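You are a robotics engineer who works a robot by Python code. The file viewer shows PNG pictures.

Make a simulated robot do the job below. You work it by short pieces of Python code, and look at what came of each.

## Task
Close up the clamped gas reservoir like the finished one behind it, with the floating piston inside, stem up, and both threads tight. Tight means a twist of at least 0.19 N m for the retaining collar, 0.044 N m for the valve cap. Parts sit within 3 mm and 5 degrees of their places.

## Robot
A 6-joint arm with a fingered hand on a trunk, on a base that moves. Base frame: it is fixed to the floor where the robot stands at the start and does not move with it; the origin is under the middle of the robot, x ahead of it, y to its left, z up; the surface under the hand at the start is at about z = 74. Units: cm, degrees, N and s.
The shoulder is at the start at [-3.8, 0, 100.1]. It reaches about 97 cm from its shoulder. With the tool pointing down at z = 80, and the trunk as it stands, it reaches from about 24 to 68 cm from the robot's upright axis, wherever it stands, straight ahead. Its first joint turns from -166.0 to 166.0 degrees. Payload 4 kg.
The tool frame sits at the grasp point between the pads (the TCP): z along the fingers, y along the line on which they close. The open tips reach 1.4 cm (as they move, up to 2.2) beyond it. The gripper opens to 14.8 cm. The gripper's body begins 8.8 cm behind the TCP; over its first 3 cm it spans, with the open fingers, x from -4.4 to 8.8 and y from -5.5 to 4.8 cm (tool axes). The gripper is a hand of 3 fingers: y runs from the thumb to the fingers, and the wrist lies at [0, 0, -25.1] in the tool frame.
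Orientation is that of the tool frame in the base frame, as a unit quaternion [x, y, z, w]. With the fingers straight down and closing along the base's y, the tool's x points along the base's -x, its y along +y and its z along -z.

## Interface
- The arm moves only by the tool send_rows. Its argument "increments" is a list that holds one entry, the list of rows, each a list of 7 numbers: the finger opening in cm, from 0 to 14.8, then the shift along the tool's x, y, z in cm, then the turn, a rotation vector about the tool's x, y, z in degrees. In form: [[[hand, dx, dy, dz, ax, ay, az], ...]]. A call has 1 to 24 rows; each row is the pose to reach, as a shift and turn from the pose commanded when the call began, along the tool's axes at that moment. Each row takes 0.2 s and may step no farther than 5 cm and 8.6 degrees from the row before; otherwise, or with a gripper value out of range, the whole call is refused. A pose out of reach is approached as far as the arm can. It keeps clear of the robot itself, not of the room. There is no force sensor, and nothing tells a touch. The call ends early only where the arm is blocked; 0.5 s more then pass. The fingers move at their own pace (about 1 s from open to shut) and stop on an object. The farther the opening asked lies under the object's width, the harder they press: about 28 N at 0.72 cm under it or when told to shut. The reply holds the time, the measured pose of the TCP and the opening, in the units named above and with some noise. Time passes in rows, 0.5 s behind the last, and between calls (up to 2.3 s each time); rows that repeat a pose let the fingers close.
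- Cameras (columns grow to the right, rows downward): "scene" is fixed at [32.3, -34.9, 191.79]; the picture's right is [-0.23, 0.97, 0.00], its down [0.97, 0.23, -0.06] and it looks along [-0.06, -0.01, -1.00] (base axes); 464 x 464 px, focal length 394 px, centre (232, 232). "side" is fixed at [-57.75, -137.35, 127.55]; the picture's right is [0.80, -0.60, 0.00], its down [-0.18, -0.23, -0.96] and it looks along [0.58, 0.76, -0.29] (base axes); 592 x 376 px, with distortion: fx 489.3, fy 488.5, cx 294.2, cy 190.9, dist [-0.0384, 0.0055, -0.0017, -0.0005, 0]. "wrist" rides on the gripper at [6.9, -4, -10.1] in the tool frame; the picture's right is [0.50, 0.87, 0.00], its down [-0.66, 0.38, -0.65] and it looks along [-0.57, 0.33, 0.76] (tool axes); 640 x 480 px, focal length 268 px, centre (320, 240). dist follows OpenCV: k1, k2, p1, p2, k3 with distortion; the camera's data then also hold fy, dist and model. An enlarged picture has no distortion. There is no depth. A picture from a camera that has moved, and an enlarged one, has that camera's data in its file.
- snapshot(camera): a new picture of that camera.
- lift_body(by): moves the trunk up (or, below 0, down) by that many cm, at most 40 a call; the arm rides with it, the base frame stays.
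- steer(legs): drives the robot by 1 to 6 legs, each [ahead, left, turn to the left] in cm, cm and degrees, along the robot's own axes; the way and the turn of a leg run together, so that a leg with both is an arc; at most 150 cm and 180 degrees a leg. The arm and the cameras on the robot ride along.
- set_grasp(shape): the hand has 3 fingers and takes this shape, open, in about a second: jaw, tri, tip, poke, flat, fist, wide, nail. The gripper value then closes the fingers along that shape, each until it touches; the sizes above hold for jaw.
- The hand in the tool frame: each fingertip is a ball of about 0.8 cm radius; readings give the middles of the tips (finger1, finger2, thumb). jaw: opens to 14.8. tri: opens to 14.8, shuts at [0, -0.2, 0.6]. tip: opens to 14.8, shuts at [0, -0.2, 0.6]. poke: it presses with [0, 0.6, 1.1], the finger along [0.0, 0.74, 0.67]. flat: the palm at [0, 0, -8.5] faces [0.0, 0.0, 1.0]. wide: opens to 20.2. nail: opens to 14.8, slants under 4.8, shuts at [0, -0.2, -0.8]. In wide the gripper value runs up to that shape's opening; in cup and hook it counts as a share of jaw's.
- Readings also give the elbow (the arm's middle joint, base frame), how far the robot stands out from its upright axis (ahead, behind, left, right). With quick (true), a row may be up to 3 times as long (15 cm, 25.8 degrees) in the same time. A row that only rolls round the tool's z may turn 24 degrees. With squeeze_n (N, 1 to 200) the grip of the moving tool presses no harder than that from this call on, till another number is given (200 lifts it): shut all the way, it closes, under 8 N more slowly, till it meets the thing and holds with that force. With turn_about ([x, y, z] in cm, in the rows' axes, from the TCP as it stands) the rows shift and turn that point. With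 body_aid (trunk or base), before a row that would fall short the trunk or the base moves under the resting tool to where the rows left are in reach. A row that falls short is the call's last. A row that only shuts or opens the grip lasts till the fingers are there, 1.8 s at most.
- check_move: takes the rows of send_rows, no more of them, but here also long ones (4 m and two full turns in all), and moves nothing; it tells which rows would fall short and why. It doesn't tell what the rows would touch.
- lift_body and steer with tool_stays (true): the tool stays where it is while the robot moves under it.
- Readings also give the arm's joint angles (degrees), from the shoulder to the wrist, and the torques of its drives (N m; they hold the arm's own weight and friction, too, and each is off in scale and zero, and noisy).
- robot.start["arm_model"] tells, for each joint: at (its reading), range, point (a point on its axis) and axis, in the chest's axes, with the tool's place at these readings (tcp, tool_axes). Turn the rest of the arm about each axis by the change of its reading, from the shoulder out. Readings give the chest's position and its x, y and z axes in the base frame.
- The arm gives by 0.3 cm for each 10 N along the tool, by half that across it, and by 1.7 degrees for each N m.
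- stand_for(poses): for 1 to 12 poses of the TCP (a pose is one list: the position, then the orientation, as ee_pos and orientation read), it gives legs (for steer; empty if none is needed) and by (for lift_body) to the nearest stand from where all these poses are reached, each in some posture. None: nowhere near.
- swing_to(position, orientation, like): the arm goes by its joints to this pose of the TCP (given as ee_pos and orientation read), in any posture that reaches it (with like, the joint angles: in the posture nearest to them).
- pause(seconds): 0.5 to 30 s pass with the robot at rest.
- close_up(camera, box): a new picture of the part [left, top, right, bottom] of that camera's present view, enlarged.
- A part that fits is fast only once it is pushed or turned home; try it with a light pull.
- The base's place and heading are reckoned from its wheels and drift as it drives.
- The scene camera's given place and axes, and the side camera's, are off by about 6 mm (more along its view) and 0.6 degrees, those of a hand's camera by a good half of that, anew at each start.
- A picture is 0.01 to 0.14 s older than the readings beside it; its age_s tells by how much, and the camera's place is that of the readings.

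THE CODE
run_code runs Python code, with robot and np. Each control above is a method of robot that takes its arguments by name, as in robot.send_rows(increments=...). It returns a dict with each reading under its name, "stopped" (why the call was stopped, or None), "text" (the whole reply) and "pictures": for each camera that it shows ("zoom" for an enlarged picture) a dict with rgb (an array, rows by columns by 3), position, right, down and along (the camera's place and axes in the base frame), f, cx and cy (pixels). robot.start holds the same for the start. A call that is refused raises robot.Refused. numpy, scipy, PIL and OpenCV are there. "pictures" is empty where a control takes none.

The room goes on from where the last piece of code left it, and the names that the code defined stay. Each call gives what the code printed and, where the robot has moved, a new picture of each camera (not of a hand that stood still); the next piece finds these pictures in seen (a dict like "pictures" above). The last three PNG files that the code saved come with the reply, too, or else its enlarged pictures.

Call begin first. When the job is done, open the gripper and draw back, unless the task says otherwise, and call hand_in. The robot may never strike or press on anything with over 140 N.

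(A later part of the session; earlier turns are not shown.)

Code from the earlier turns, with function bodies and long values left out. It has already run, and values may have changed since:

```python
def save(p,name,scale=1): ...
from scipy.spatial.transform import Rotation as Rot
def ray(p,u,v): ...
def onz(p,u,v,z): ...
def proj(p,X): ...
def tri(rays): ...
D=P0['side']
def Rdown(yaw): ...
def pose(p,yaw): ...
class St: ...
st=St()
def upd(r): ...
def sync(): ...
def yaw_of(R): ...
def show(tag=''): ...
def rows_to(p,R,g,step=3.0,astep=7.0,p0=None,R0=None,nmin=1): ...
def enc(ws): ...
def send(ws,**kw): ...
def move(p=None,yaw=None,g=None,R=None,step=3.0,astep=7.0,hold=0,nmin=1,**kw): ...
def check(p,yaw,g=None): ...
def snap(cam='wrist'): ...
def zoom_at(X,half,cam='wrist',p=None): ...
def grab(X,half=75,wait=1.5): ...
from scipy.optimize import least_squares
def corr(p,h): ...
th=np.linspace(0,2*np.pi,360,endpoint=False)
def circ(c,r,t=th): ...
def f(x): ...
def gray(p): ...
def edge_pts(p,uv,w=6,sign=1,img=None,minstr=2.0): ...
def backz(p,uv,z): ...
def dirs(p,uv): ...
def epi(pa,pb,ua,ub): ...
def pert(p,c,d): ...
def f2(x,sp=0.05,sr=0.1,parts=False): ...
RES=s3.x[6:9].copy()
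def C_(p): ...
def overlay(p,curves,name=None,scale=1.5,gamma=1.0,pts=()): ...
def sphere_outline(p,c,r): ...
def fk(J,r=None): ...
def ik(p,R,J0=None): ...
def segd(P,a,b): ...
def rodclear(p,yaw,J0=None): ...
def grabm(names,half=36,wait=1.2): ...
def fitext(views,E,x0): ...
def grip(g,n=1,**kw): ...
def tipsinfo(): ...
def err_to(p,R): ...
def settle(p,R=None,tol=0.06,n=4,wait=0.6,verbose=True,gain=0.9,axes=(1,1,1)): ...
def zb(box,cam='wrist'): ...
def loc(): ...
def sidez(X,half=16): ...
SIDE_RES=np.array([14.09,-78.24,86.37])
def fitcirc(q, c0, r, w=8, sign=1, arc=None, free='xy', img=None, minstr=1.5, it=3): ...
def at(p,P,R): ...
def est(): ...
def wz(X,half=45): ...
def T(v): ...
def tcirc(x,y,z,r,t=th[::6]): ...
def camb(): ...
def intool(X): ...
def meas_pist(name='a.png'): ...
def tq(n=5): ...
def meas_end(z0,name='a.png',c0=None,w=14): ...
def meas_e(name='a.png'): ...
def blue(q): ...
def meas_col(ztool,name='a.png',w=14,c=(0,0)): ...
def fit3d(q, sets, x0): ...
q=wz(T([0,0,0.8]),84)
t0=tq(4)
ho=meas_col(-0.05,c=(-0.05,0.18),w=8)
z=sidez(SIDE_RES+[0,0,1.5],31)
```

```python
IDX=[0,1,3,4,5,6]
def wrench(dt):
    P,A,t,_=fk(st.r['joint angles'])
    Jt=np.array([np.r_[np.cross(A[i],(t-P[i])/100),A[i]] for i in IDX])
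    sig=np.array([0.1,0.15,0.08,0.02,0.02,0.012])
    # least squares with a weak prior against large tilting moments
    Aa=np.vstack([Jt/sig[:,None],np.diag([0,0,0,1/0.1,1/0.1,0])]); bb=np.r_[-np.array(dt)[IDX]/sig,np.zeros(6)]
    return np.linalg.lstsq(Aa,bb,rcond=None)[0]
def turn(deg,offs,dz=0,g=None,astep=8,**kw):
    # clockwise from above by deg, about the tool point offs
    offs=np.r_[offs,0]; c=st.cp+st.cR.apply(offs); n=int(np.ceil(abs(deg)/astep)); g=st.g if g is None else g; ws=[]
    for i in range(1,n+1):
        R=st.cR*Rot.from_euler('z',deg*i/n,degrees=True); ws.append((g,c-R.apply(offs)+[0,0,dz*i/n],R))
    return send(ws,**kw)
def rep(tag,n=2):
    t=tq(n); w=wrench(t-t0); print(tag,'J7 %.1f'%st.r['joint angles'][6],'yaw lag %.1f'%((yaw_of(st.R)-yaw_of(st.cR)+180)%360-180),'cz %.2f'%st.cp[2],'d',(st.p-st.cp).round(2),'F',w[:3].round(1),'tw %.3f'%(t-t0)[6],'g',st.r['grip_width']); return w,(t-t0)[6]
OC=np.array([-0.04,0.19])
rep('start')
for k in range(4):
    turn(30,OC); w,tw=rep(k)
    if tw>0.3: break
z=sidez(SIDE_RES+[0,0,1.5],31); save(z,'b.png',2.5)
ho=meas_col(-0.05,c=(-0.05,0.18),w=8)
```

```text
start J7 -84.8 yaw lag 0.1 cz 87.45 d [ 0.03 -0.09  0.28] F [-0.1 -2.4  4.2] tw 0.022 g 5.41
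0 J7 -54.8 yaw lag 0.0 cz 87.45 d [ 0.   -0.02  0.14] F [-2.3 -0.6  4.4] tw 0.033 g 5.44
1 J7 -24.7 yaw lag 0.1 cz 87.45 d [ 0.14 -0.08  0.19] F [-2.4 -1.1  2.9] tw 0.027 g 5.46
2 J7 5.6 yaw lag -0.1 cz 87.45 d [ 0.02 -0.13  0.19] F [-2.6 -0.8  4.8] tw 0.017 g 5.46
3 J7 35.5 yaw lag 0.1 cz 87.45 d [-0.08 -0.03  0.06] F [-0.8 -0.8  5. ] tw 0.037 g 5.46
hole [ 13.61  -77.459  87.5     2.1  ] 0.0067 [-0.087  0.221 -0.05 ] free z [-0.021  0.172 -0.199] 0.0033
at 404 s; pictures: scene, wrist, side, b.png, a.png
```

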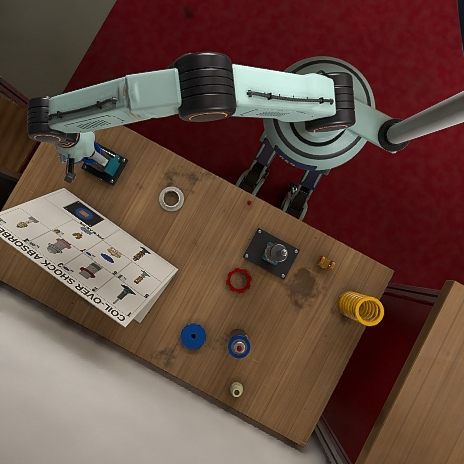

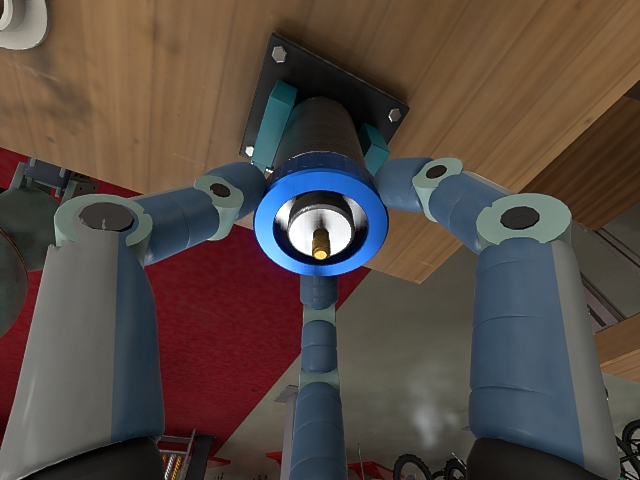

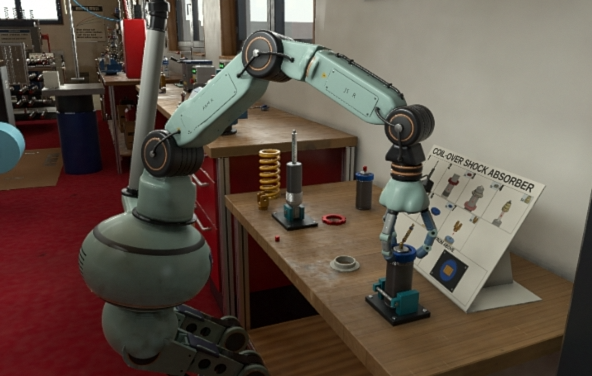

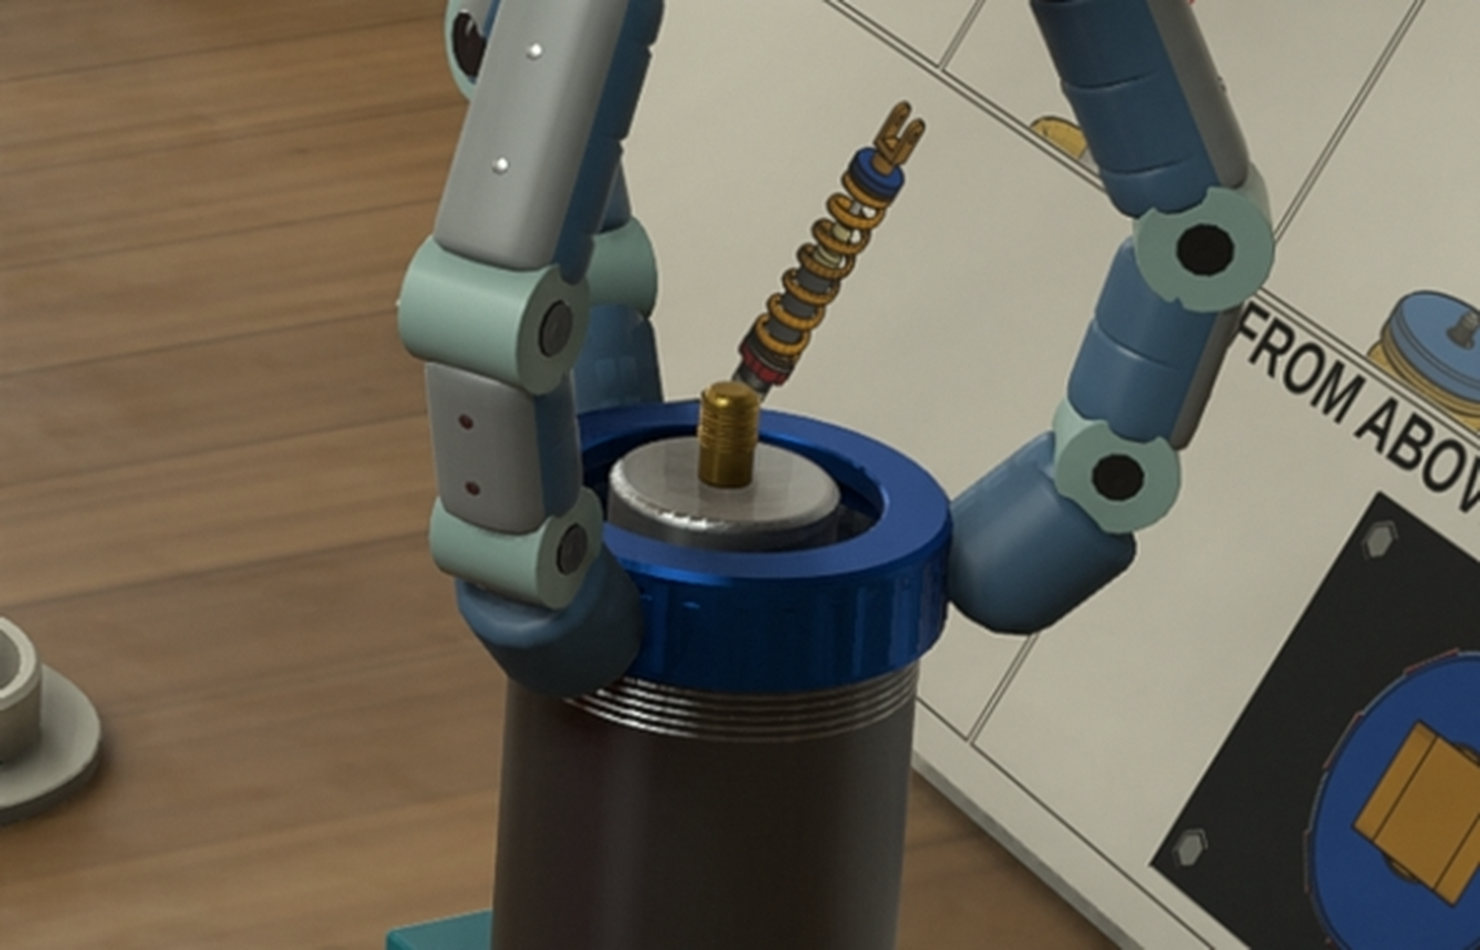

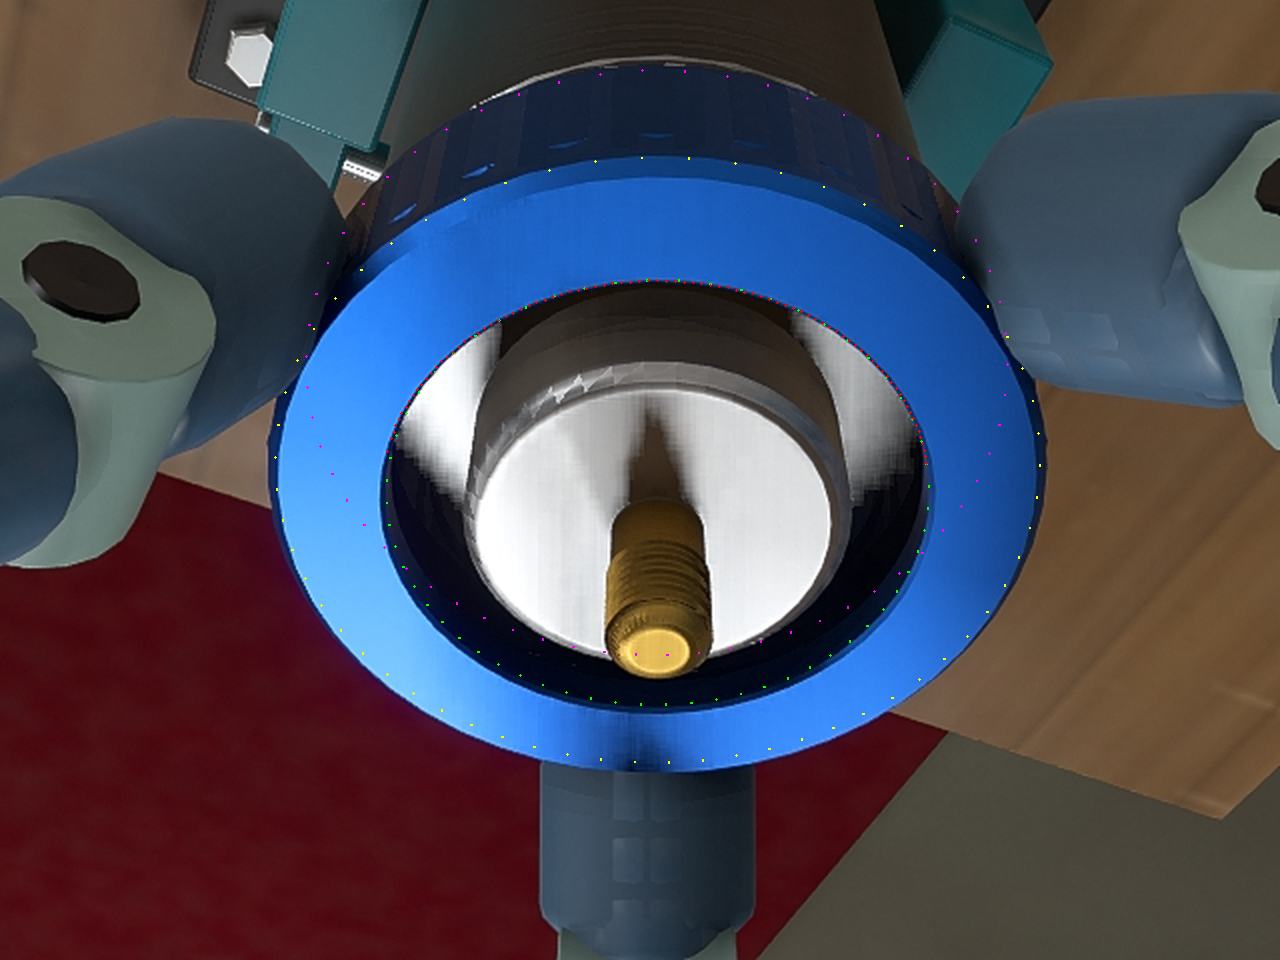

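```python
PITCH=0.15
move(st.cp+[-0.05,-0.02,0],step=0.1)
for k in range(3):
    turn(42,OC,dz=-PITCH*42/360); w,tw=rep(k)
    if tw>0.3: break
CC=st.cp+st.cR.apply(np.r_[OC,0]); print('centre cmd',CC)
move(st.cp+[0,0,0.12],step=0.1); grip(7.2,3); rep('open')
def colbot(z):
    a=np.asarray(z['rgb'],float); bl=(a[:,:,2]-a[:,:,0]); out=[]
    for x in (270,290,310,330):
        col=bl[235:320,x-3:x+4].mean(1); j=np.where(col>14)[0]; out.append(235+j.max() if len(j) else None)
    return out
turn(-162,[0,0],astep=8); z=sidez(SIDE_RES+[0,0,1.5],31); print(colbot(z)); save(z,'b.png',2.5); show()
```

```text
0 J7 77.5 yaw lag -0.1 cz 87.43 d [ 0.1  -0.14  0.1 ] F [-0.4 -0.6  4.9] tw 0.043 g 5.42
1 J7 119.4 yaw lag 0.0 cz 87.42 d [0.04 0.   0.08] F [-0.3 -0.4  3.8] tw 0.022 g 5.42
2 J7 161.4 yaw lag -0.0 cz 87.40 d [ 0.05 -0.07  0.06] F [-1.1 -0.5  3.5] tw 0.032 g 5.42
centre cmd [ 13.524 -77.446  87.398]
open J7 161.3 yaw lag 0.1 cz 87.52 d [ 0.14  0.06 -0.06] F [ 0.1 -0.   0.3] tw 0.007 g 7.28
[np.int64(275), np.int64(301), np.int64(287), np.int64(282)]
 p [ 13.63 -77.56  87.55] yaw -163.7 tilt [ 0.033 -0.227] d [0.033 0.066 0.032] g 7.28 J [56.4, 37.5, 0.0, 72.2, 10.5, 64.2, -1.1] T [3.7, -23.29, -0.11, -6.23, 0.0, 0.05, 0.02] stop None
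at 419 s; pictures: scene, wrist, side, b.png
```

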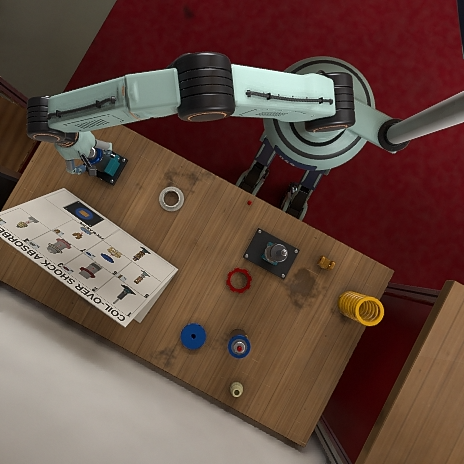

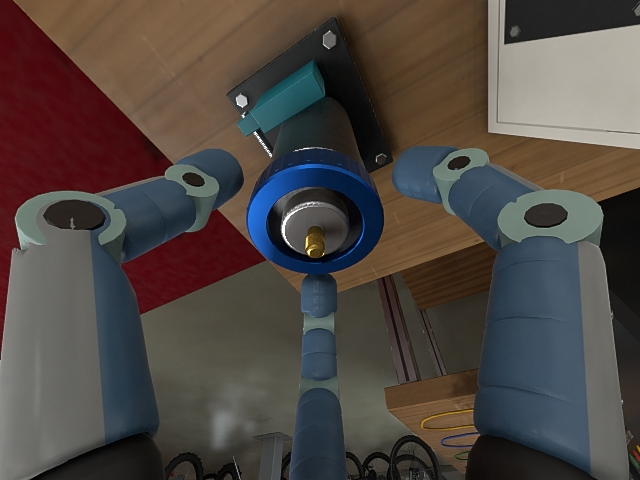

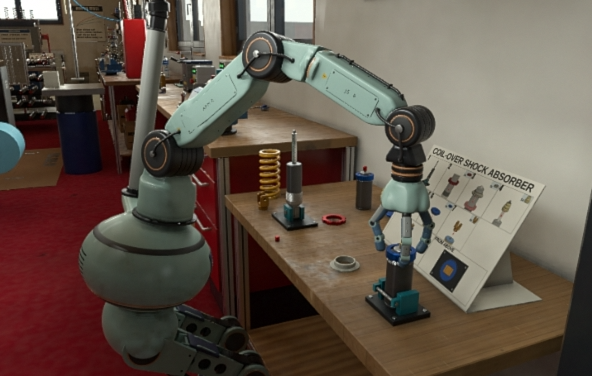

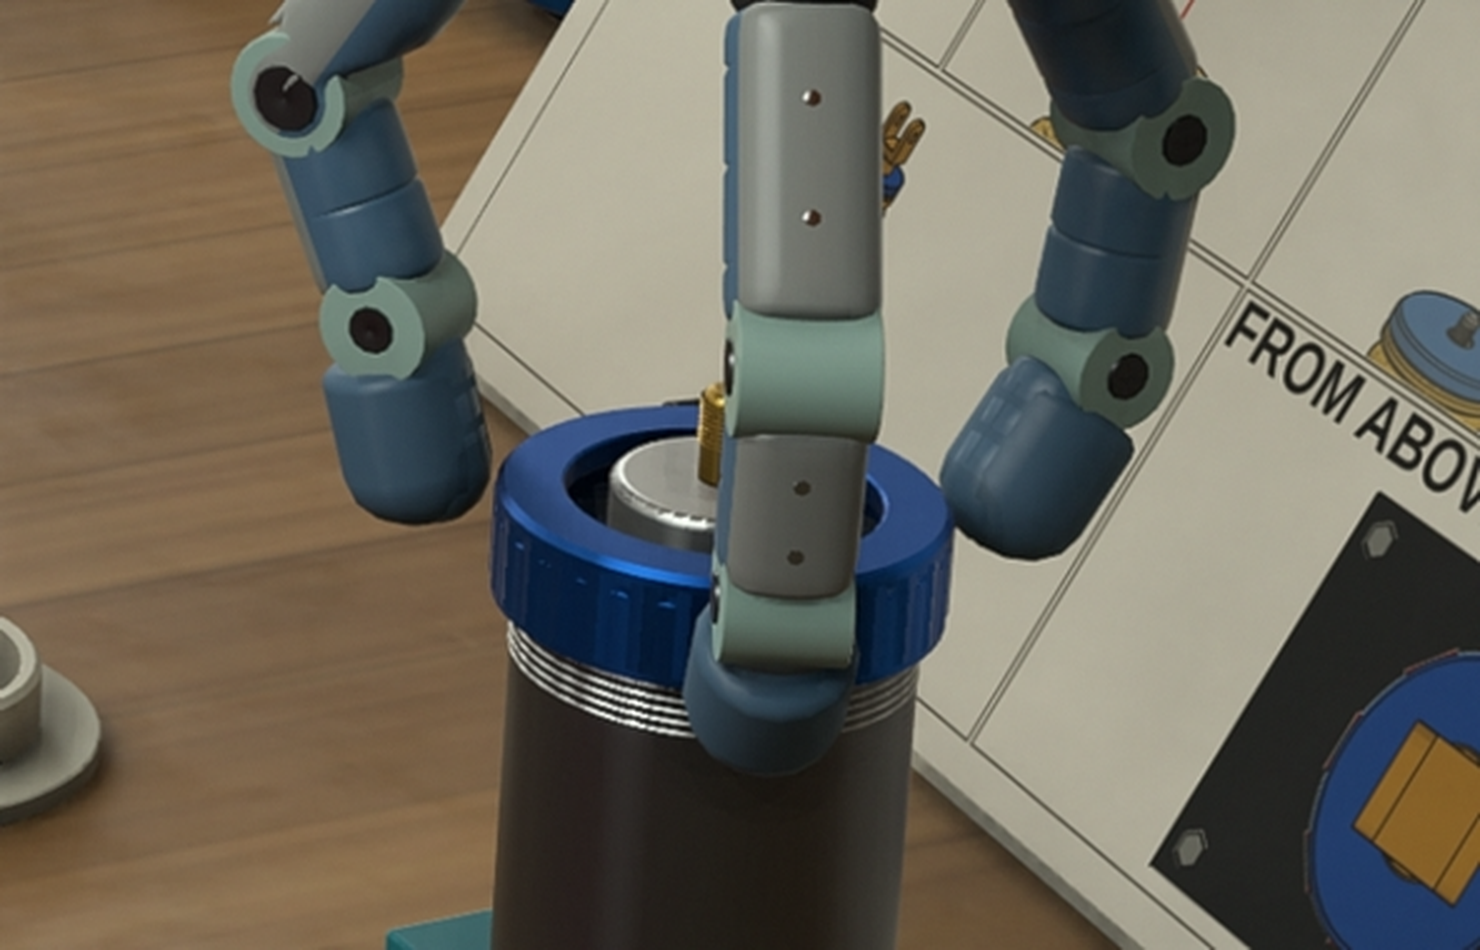

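```python
def unwind(target=-163):
    d=target-st.r['joint angles'][6]; turn(d,[0,0],astep=16 if True else 8)
def regrip_col(z,sq=18):
    unwind(); move([CC[0],CC[1],z],step=0.2); grip(0,1,squeeze_n=7); grip(0,2); grip(0,2,squeeze_n=sq)
    ho=meas_col(st.cp[2]-z-0.05,c=(0,0.05),w=12); return intool(ho)[:2]
def stroke(oc,total=324,stepdeg=54,lim=0.12):
    done=0
    while done<total-1:
        d=min(stepdeg,total-done); turn(d,oc,dz=-PITCH*d/360); done+=d; w,tw=rep('turn %d'%done)
        if tw>lim: return done,True
        if w[2]<0.5: move(st.cp+[0,0,-0.06])
    return done,False
oc=regrip_col(87.5); print(oc); rep('gripped'); move(st.cp+[0,0,-0.1])
print(stroke(oc))
z=sidez(SIDE_RES+[0,0,1.5],31); print(colbot(z)); save(z,'b.png',2.5)
```

```text
hole [ 13.698 -77.397  87.55    2.1  ] 0.0075 [-0.081  0.072 -0.05 ] free z [-0.032  0.046 -0.158] 0.0036
[-0.081  0.072]
gripped J7 -162.9 yaw lag 0.3 cz 87.50 d [0.03 0.03 0.01] F [ 0.5 -1.4 -1.1] tw 0.022 g 5.56
turn 54 J7 -108.5 yaw lag -0.1 cz 87.38 d [ 0.07 -0.14 -0.02] F [ 0.6 -3.5  3.1] tw 0.022 g 5.55
turn 108 J7 -54.3 yaw lag -0.3 cz 87.36 d [ 0.03 -0.17 -0.01] F [-1.3 -4.1  1.1] tw 0.043 g 5.54
turn 162 J7 -0.4 yaw lag -0.2 cz 87.33 d [-0.01 -0.09 -0.01] F [-1.3 -4.3  3.1] tw 0.043 g 5.53
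turn 216 J7 53.8 yaw lag -0.2 cz 87.31 d [-0.01 -0.1   0.07] F [-4.2 -2.4  3.3] tw 0.037 g 5.48
turn 270 J7 107.6 yaw lag 0.2 cz 87.29 d [0.04 0.01 0.  ] F [-3.  -0.6  1. ] tw 0.043 g 5.44
turn 324 J7 161.5 yaw lag -0.2 cz 87.27 d [ 0.11  0.02 -0.02] F [-0.2 -0.6  3. ] tw 0.027 g 5.45
(324, False)
[np.int64(278), np.int64(281), np.int64(281), np.int64(279)]
at 443 s; pictures: scene, wrist, side, a.png, b.png
```

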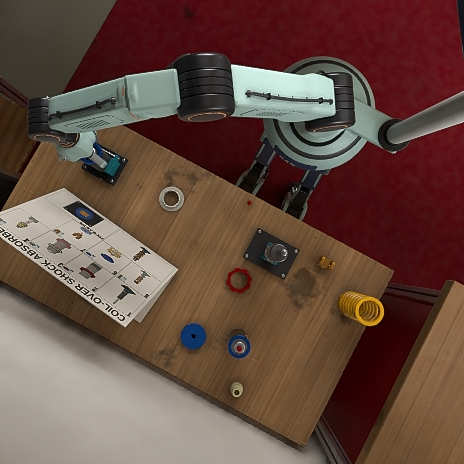

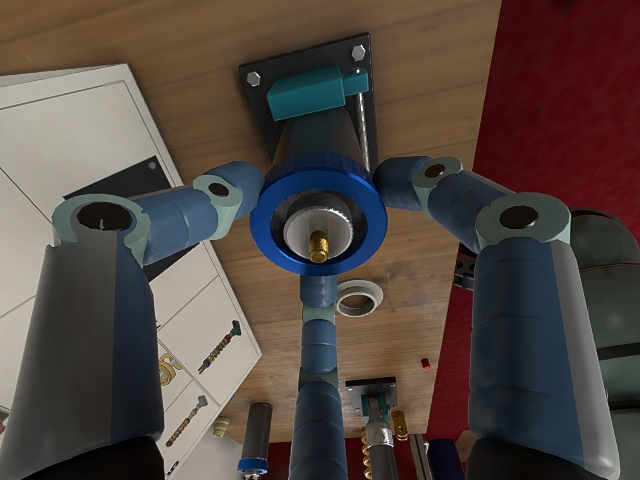

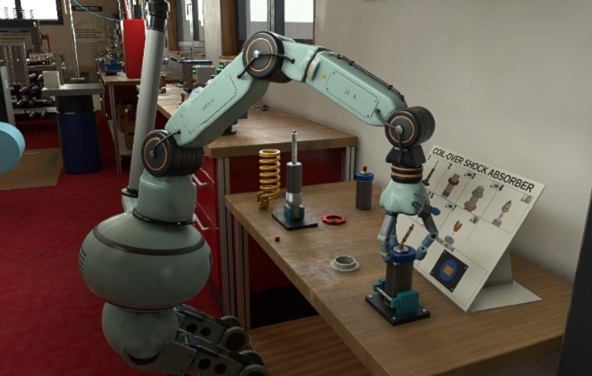

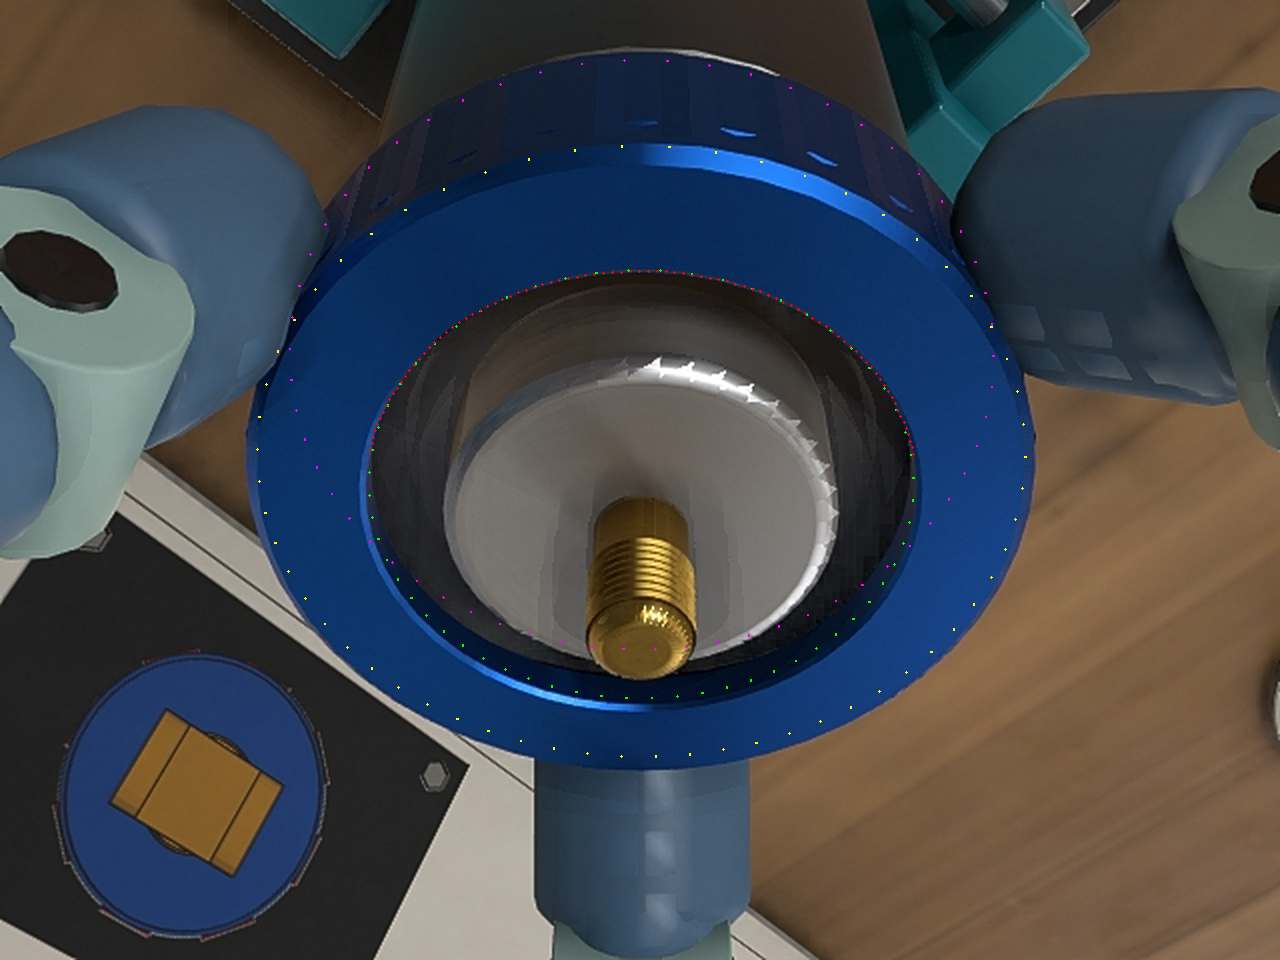

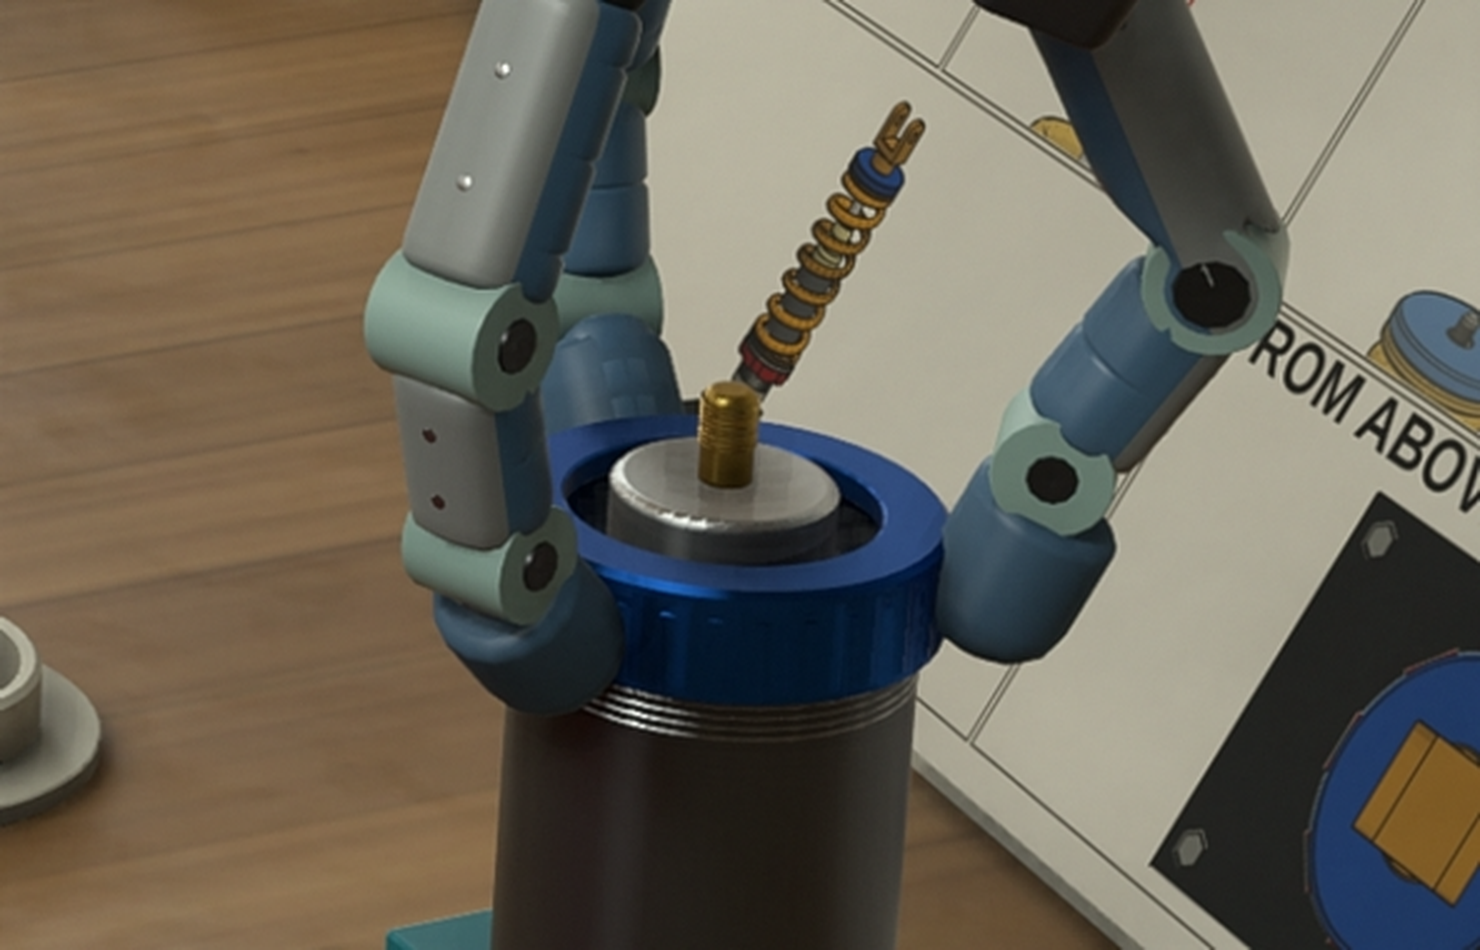

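```python
CC=CC+[-0.04,-0.05,0]
def release(g=7.2):
    move(st.cp+[0,0,0.08],step=0.1); grip(g,3)
def stroke(oc,total=324,stepdeg=18,lim=0.11,pitch=PITCH,every=3):
    done=0;k=0
    while done<total-1:
        d=min(stepdeg,total-done); turn(d,oc,dz=-pitch*d/360); done+=d; k+=1
        t=np.array(st.r['joint torques'])-t0
        if k%every==0 or t[6]>lim*0.8:
            w,tw=rep('turn %d (%.2f)'%(done,t[6]))
            if tw>lim or t[6]>lim*1.3: return done,True
            if w[2]<0.0: move(st.cp+[0,0,-0.05])
    return done,False
release(); oc=regrip_col(87.33,sq=10); print(oc); rep('gripped'); move(st.cp+[0,0,-0.08])
res=stroke(oc); print(res)
z=sidez(SIDE_RES+[0,0,1.5],31); print(colbot(z)); save(z,'b.png',2.5)
```

```text
hole [ 13.627 -77.508  87.38    2.1  ] 0.0071 [-0.052  0.01  -0.05 ] free z [-0.    -0.013 -0.16 ] 0.0037
[-0.052  0.01 ]
gripped J7 -163.1 yaw lag 0.2 cz 87.33 d [ 0.21  0.09 -0.04] F [0.1 0.2 0.4] tw -0.008 g 5.69
turn 54 (0.05) J7 -109.5 yaw lag 0.3 cz 87.23 d [0.21 0.   0.03] F [ 0.4 -0.2  0.2] tw 0.002 g 5.71
turn 108 (0.01) J7 -55.3 yaw lag 0.4 cz 87.21 d [ 0.04 -0.2  -0.08] F [ 0.3 -1.7  0.5] tw -0.013 g 5.7
turn 162 (0.04) J7 -1.0 yaw lag 0.0 cz 87.18 d [ 0.03 -0.2  -0.07] F [-2.7 -1.   2.5] tw 0.043 g 5.65
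turn 216 (0.05) J7 52.8 yaw lag 0.1 cz 87.16 d [ 0.07 -0.11  0.11] F [-0.9 -0.5  2.9] tw 0.022 g 5.65
turn 270 (0.03) J7 106.7 yaw lag 0.0 cz 87.14 d [ 0.11 -0.09  0.1 ] F [-1.3  2.4  2.8] tw 0.037 g 5.67
turn 324 (0.06) J7 160.8 yaw lag 0.2 cz 87.12 d [ 0.23 -0.02  0.13] F [0.5 0.3 0.8] tw 0.022 g 5.62
(324, False)
[np.int64(282), np.int64(284), np.int64(285), np.int64(283)]
at 477 s; pictures: scene, wrist, side, a.png, b.png
```

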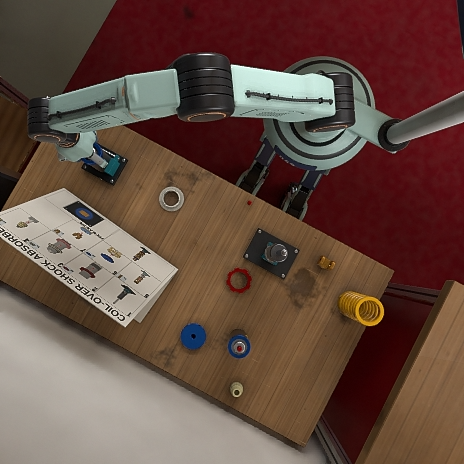

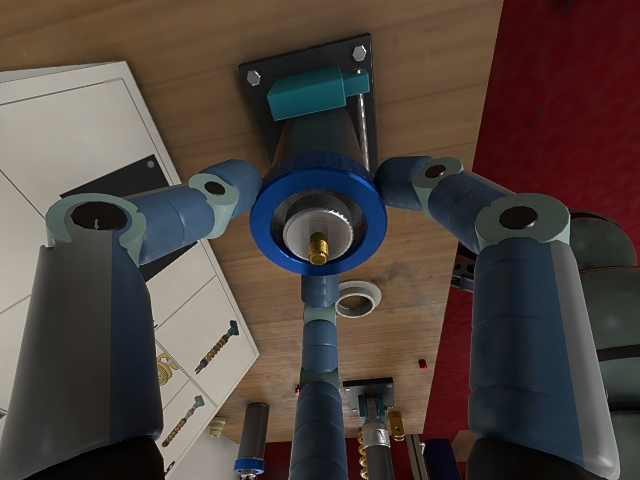

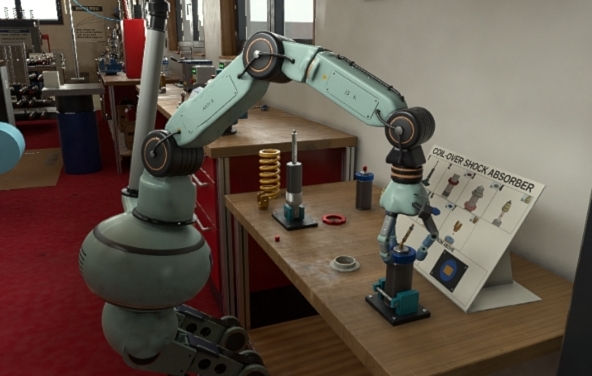

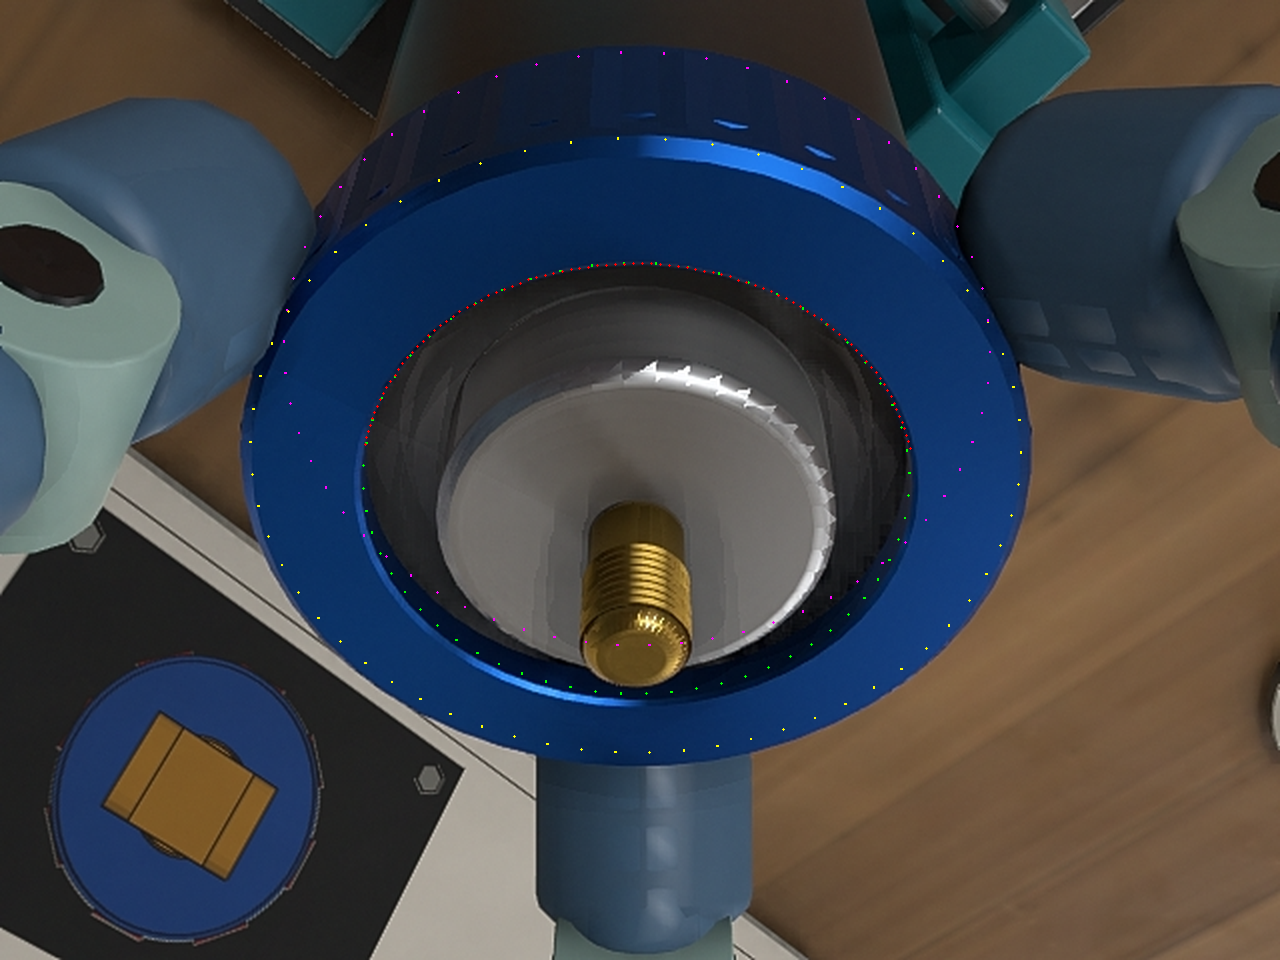

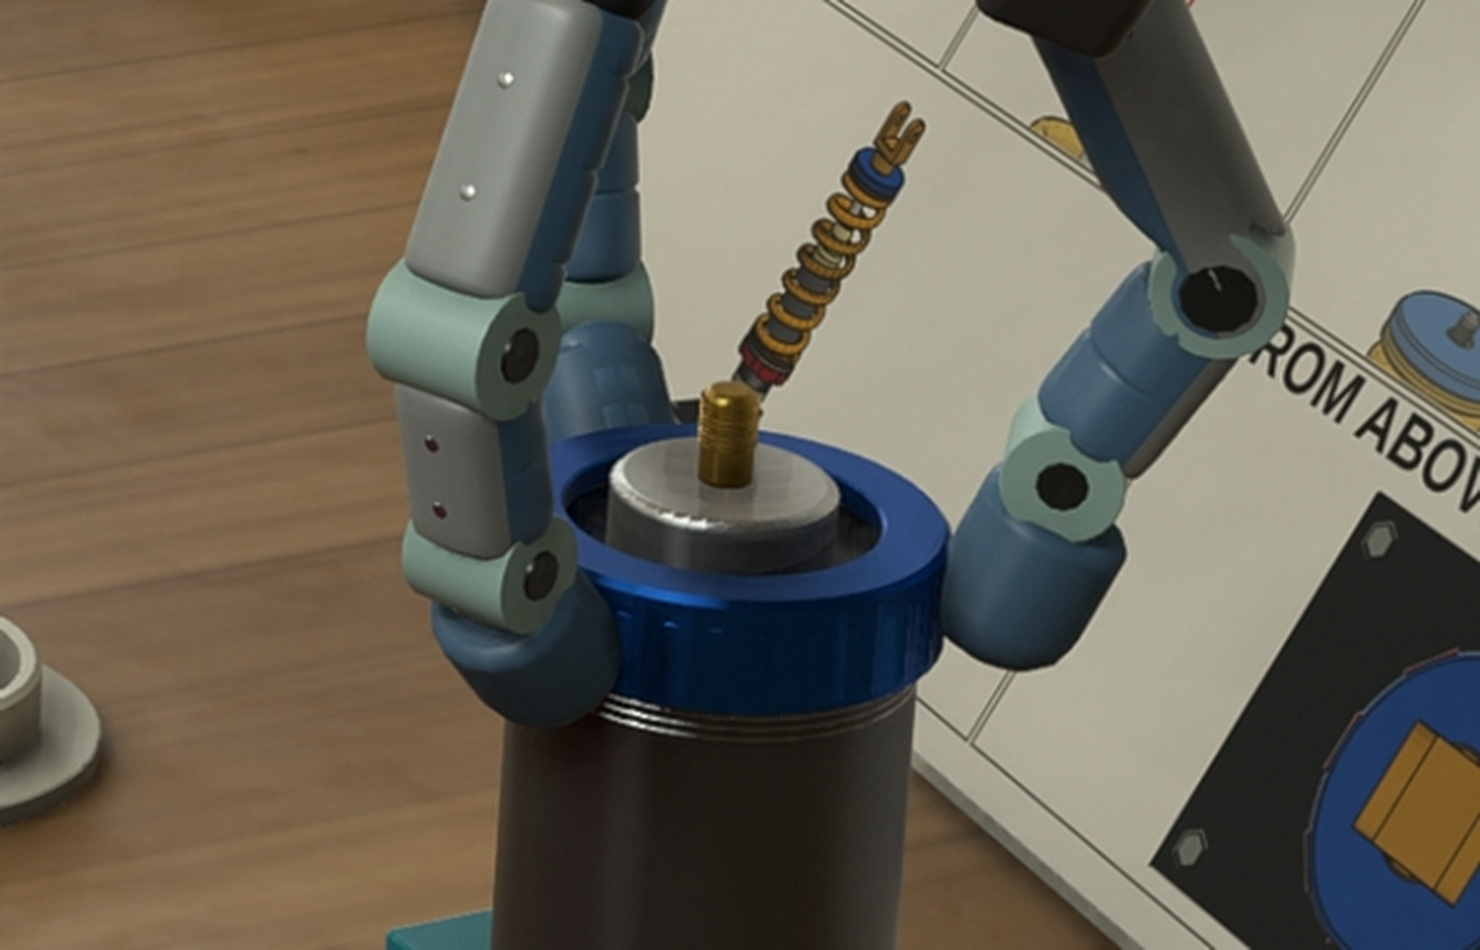

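```python
release(); oc=regrip_col(87.2,sq=12); print(oc); rep('gripped'); move(st.cp+[0,0,-0.08])
res=stroke(oc,stepdeg=12,every=5); print(res)
z=sidez(SIDE_RES+[0,0,1.5],31); print(colbot(z)); save(z,'b.png',2.5)
```

```text
hole [ 13.735 -77.325  87.25    2.1  ] 0.0079 [-0.154  0.197 -0.05 ] free z [-0.04   0.115 -0.297] 0.0036
[-0.154  0.197]
gripped J7 -162.8 yaw lag -0.1 cz 87.20 d [ 0.17 -0.09 -0.15] F [ 0.6 -0.8 -1.5] tw 0.017 g 5.43
turn 60 (0.03) J7 -103.2 yaw lag 0.2 cz 87.10 d [ 0.02 -0.21 -0.08] F [ 0.7 -3.9  0.5] tw 0.032 g 5.49
turn 120 (0.03) J7 -42.8 yaw lag -0.0 cz 87.07 d [-0.1  -0.28 -0.08] F [-1.2 -6.7 -2.1] tw 0.027 g 5.42
turn 180 (0.01) J7 17.5 yaw lag 0.1 cz 87.00 d [-0.06 -0.2  -0.07] F [-4.3 -2.5  0.6] tw 0.002 g 5.3
turn 240 (0.03) J7 77.6 yaw lag 0.2 cz 86.97 d [-0.06  0.02  0.15] F [-4.5 -2.3  0.2] tw 0.037 g 5.3
turn 300 (0.06) J7 137.7 yaw lag -0.0 cz 86.95 d [ 0.11 -0.08  0.07] F [-2.6 -1.1  0.1] tw 0.048 g 5.35
(324, False)
[np.int64(286), np.int64(288), np.int64(288), np.int64(287)]
at 513 s; pictures: scene, wrist, side, a.png, b.png
```

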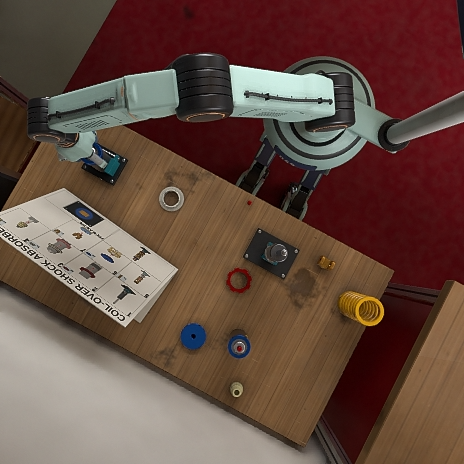

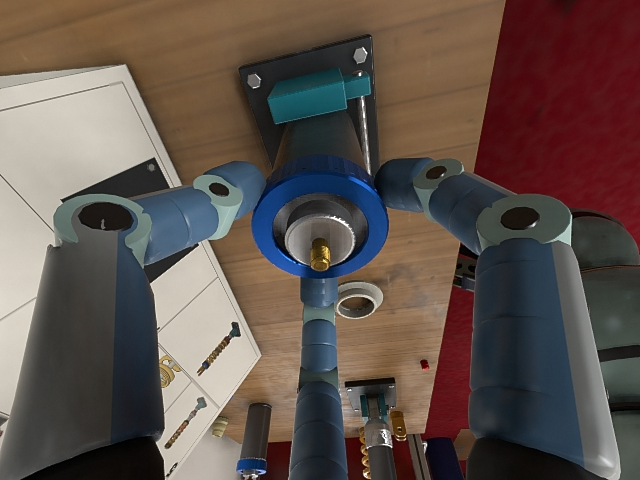

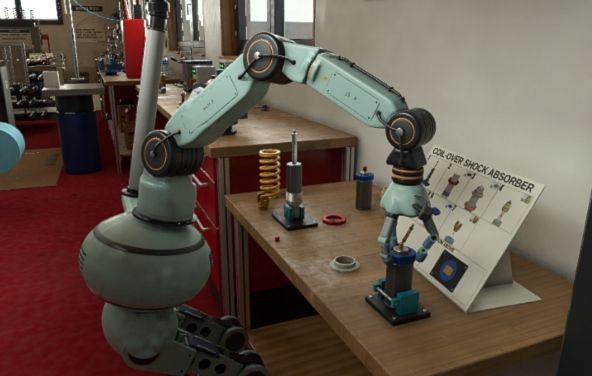

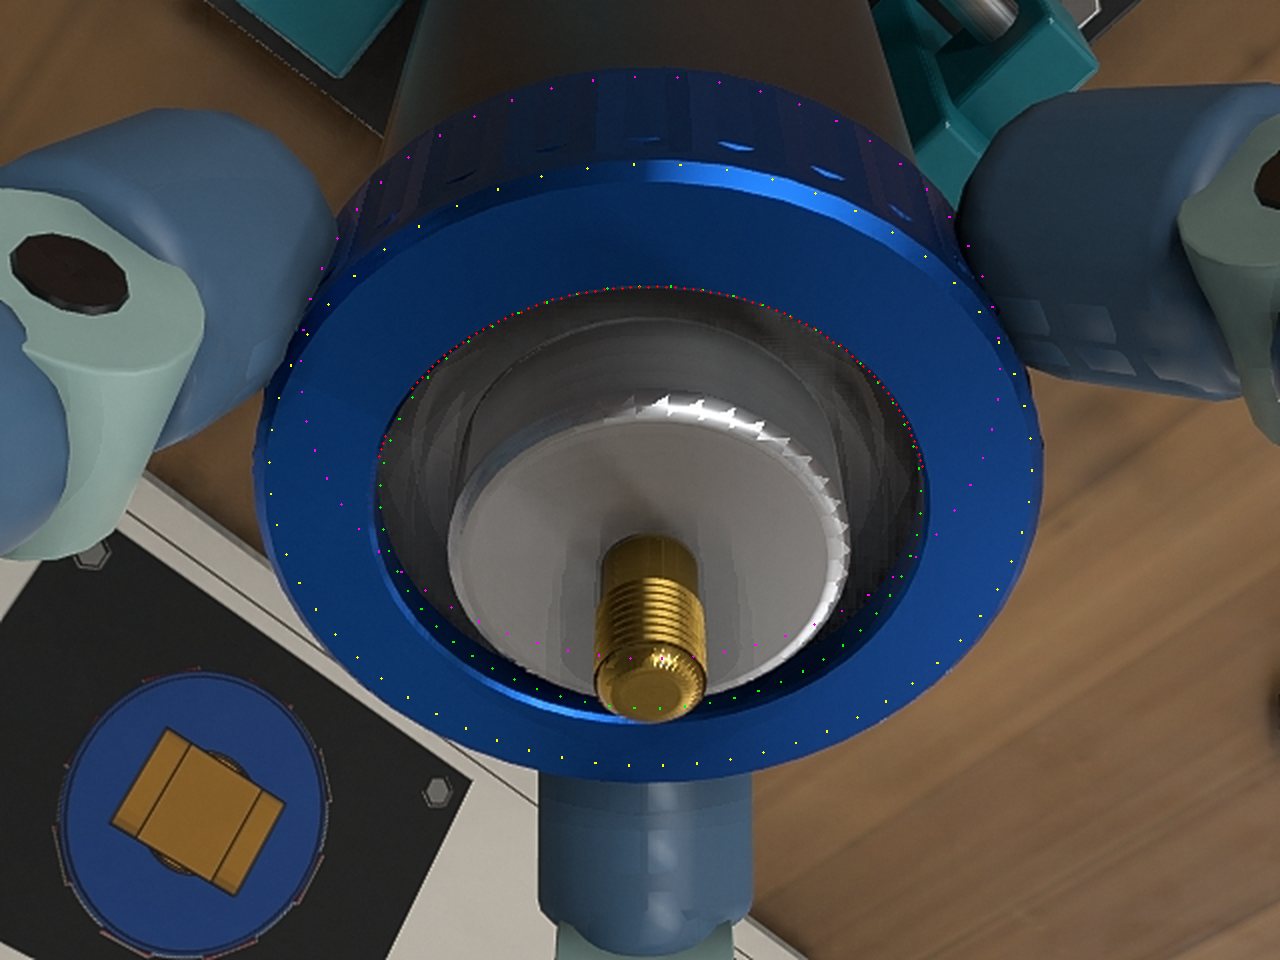

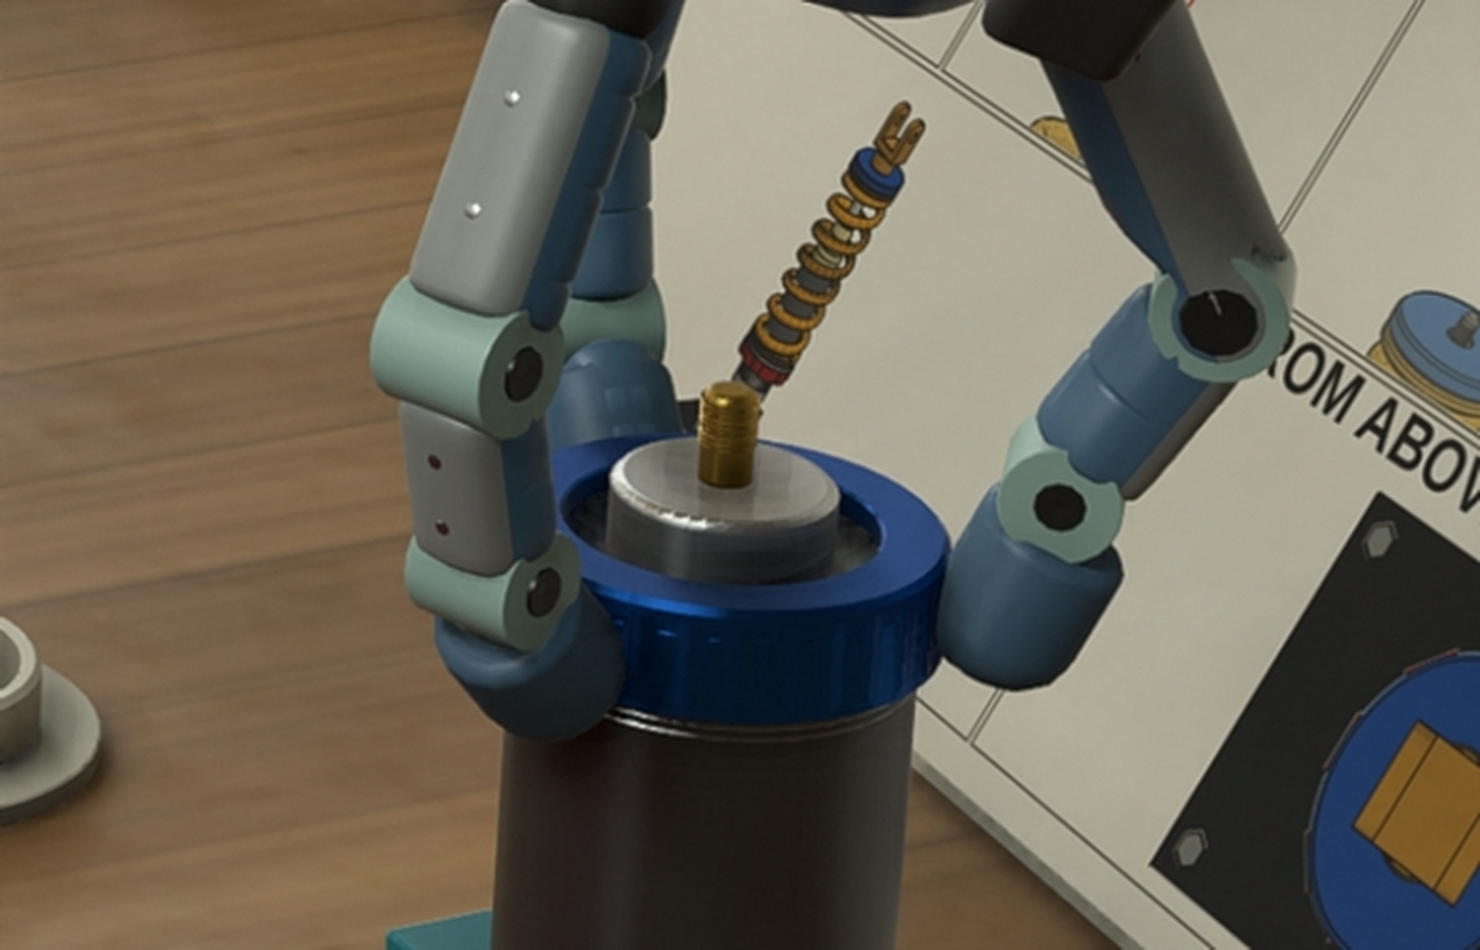

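```python
def meas_col(ztool,name='a.png',w=14,c=(0,0)):
    q=wz(T([0,0,ztool+0.2]),84); b=camb()
    ho,P,e=fitcirc(q,T([c[0],c[1],ztool]),2.1,w=w,sign=1,img=blue(q),arc=(b,75),free='xy')
    ho2,P2,e2=fitcirc(q,ho[:3],2.1,w=4,sign=1,img=blue(q),arc=(b,80),free='xyz'); print('hole',ho2,intool(ho2),e2)
    overlay(q,[circ(ho2[:3],2.1,th[::6])],name,scale=1.5,pts=P2); return ho2
release(); oc=regrip_col(87.12,sq=14); print(oc); rep('gripped'); move(st.cp+[0,0,-0.08])
res=stroke(oc,stepdeg=8,every=6); print(res)
z=sidez(SIDE_RES+[0,0,1.5],31); print(colbot(z)); save(z,'b.png',2.5)
```

```text
hole [ 13.546 -77.519  87.295   2.1  ] [ 0.028 -0.004 -0.175] 0.0036
[ 0.028 -0.004]
gripped J7 -163.0 yaw lag -0.0 cz 87.12 d [ 0.19 -0.03  0.08] F [ 0.5 -0.2 -1.2] tw 0.007 g 5.51
turn 48 (0.07) J7 -115.1 yaw lag 0.2 cz 87.02 d [ 0.07 -0.    0.02] F [ 0.6  0.8 -0.1] tw 0.027 g 5.49
turn 96 (0.02) J7 -67.1 yaw lag 0.3 cz 86.95 d [ 0.14 -0.    0.11] F [-0.   0.5  0.2] tw 0.028 g 5.49
turn 144 (0.06) J7 -19.1 yaw lag 0.2 cz 86.93 d [0.13 0.02 0.11] F [0.4 0.1 0.3] tw 0.022 g 5.52
turn 192 (0.06) J7 28.7 yaw lag 0.5 cz 86.91 d [0.17 0.1  0.08] F [ 0.7 -2.5 -2.6] tw 0.002 g 5.61
turn 200 (0.09) J7 36.7 yaw lag 0.4 cz 86.86 d [0.18 0.09 0.13] F [-2.9 -0.7 -2.2] tw 0.077 g 5.6
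turn 208 (0.21) J7 44.5 yaw lag 0.7 cz 86.80 d [0.16 0.07 0.17] F [-1.1  2.  -0.1] tw 0.183 g 5.6
(208, True)
[np.int64(288), np.int64(290), np.int64(291), np.int64(289)]
at 546 s; pictures: scene, wrist, side, a.png, b.png
```

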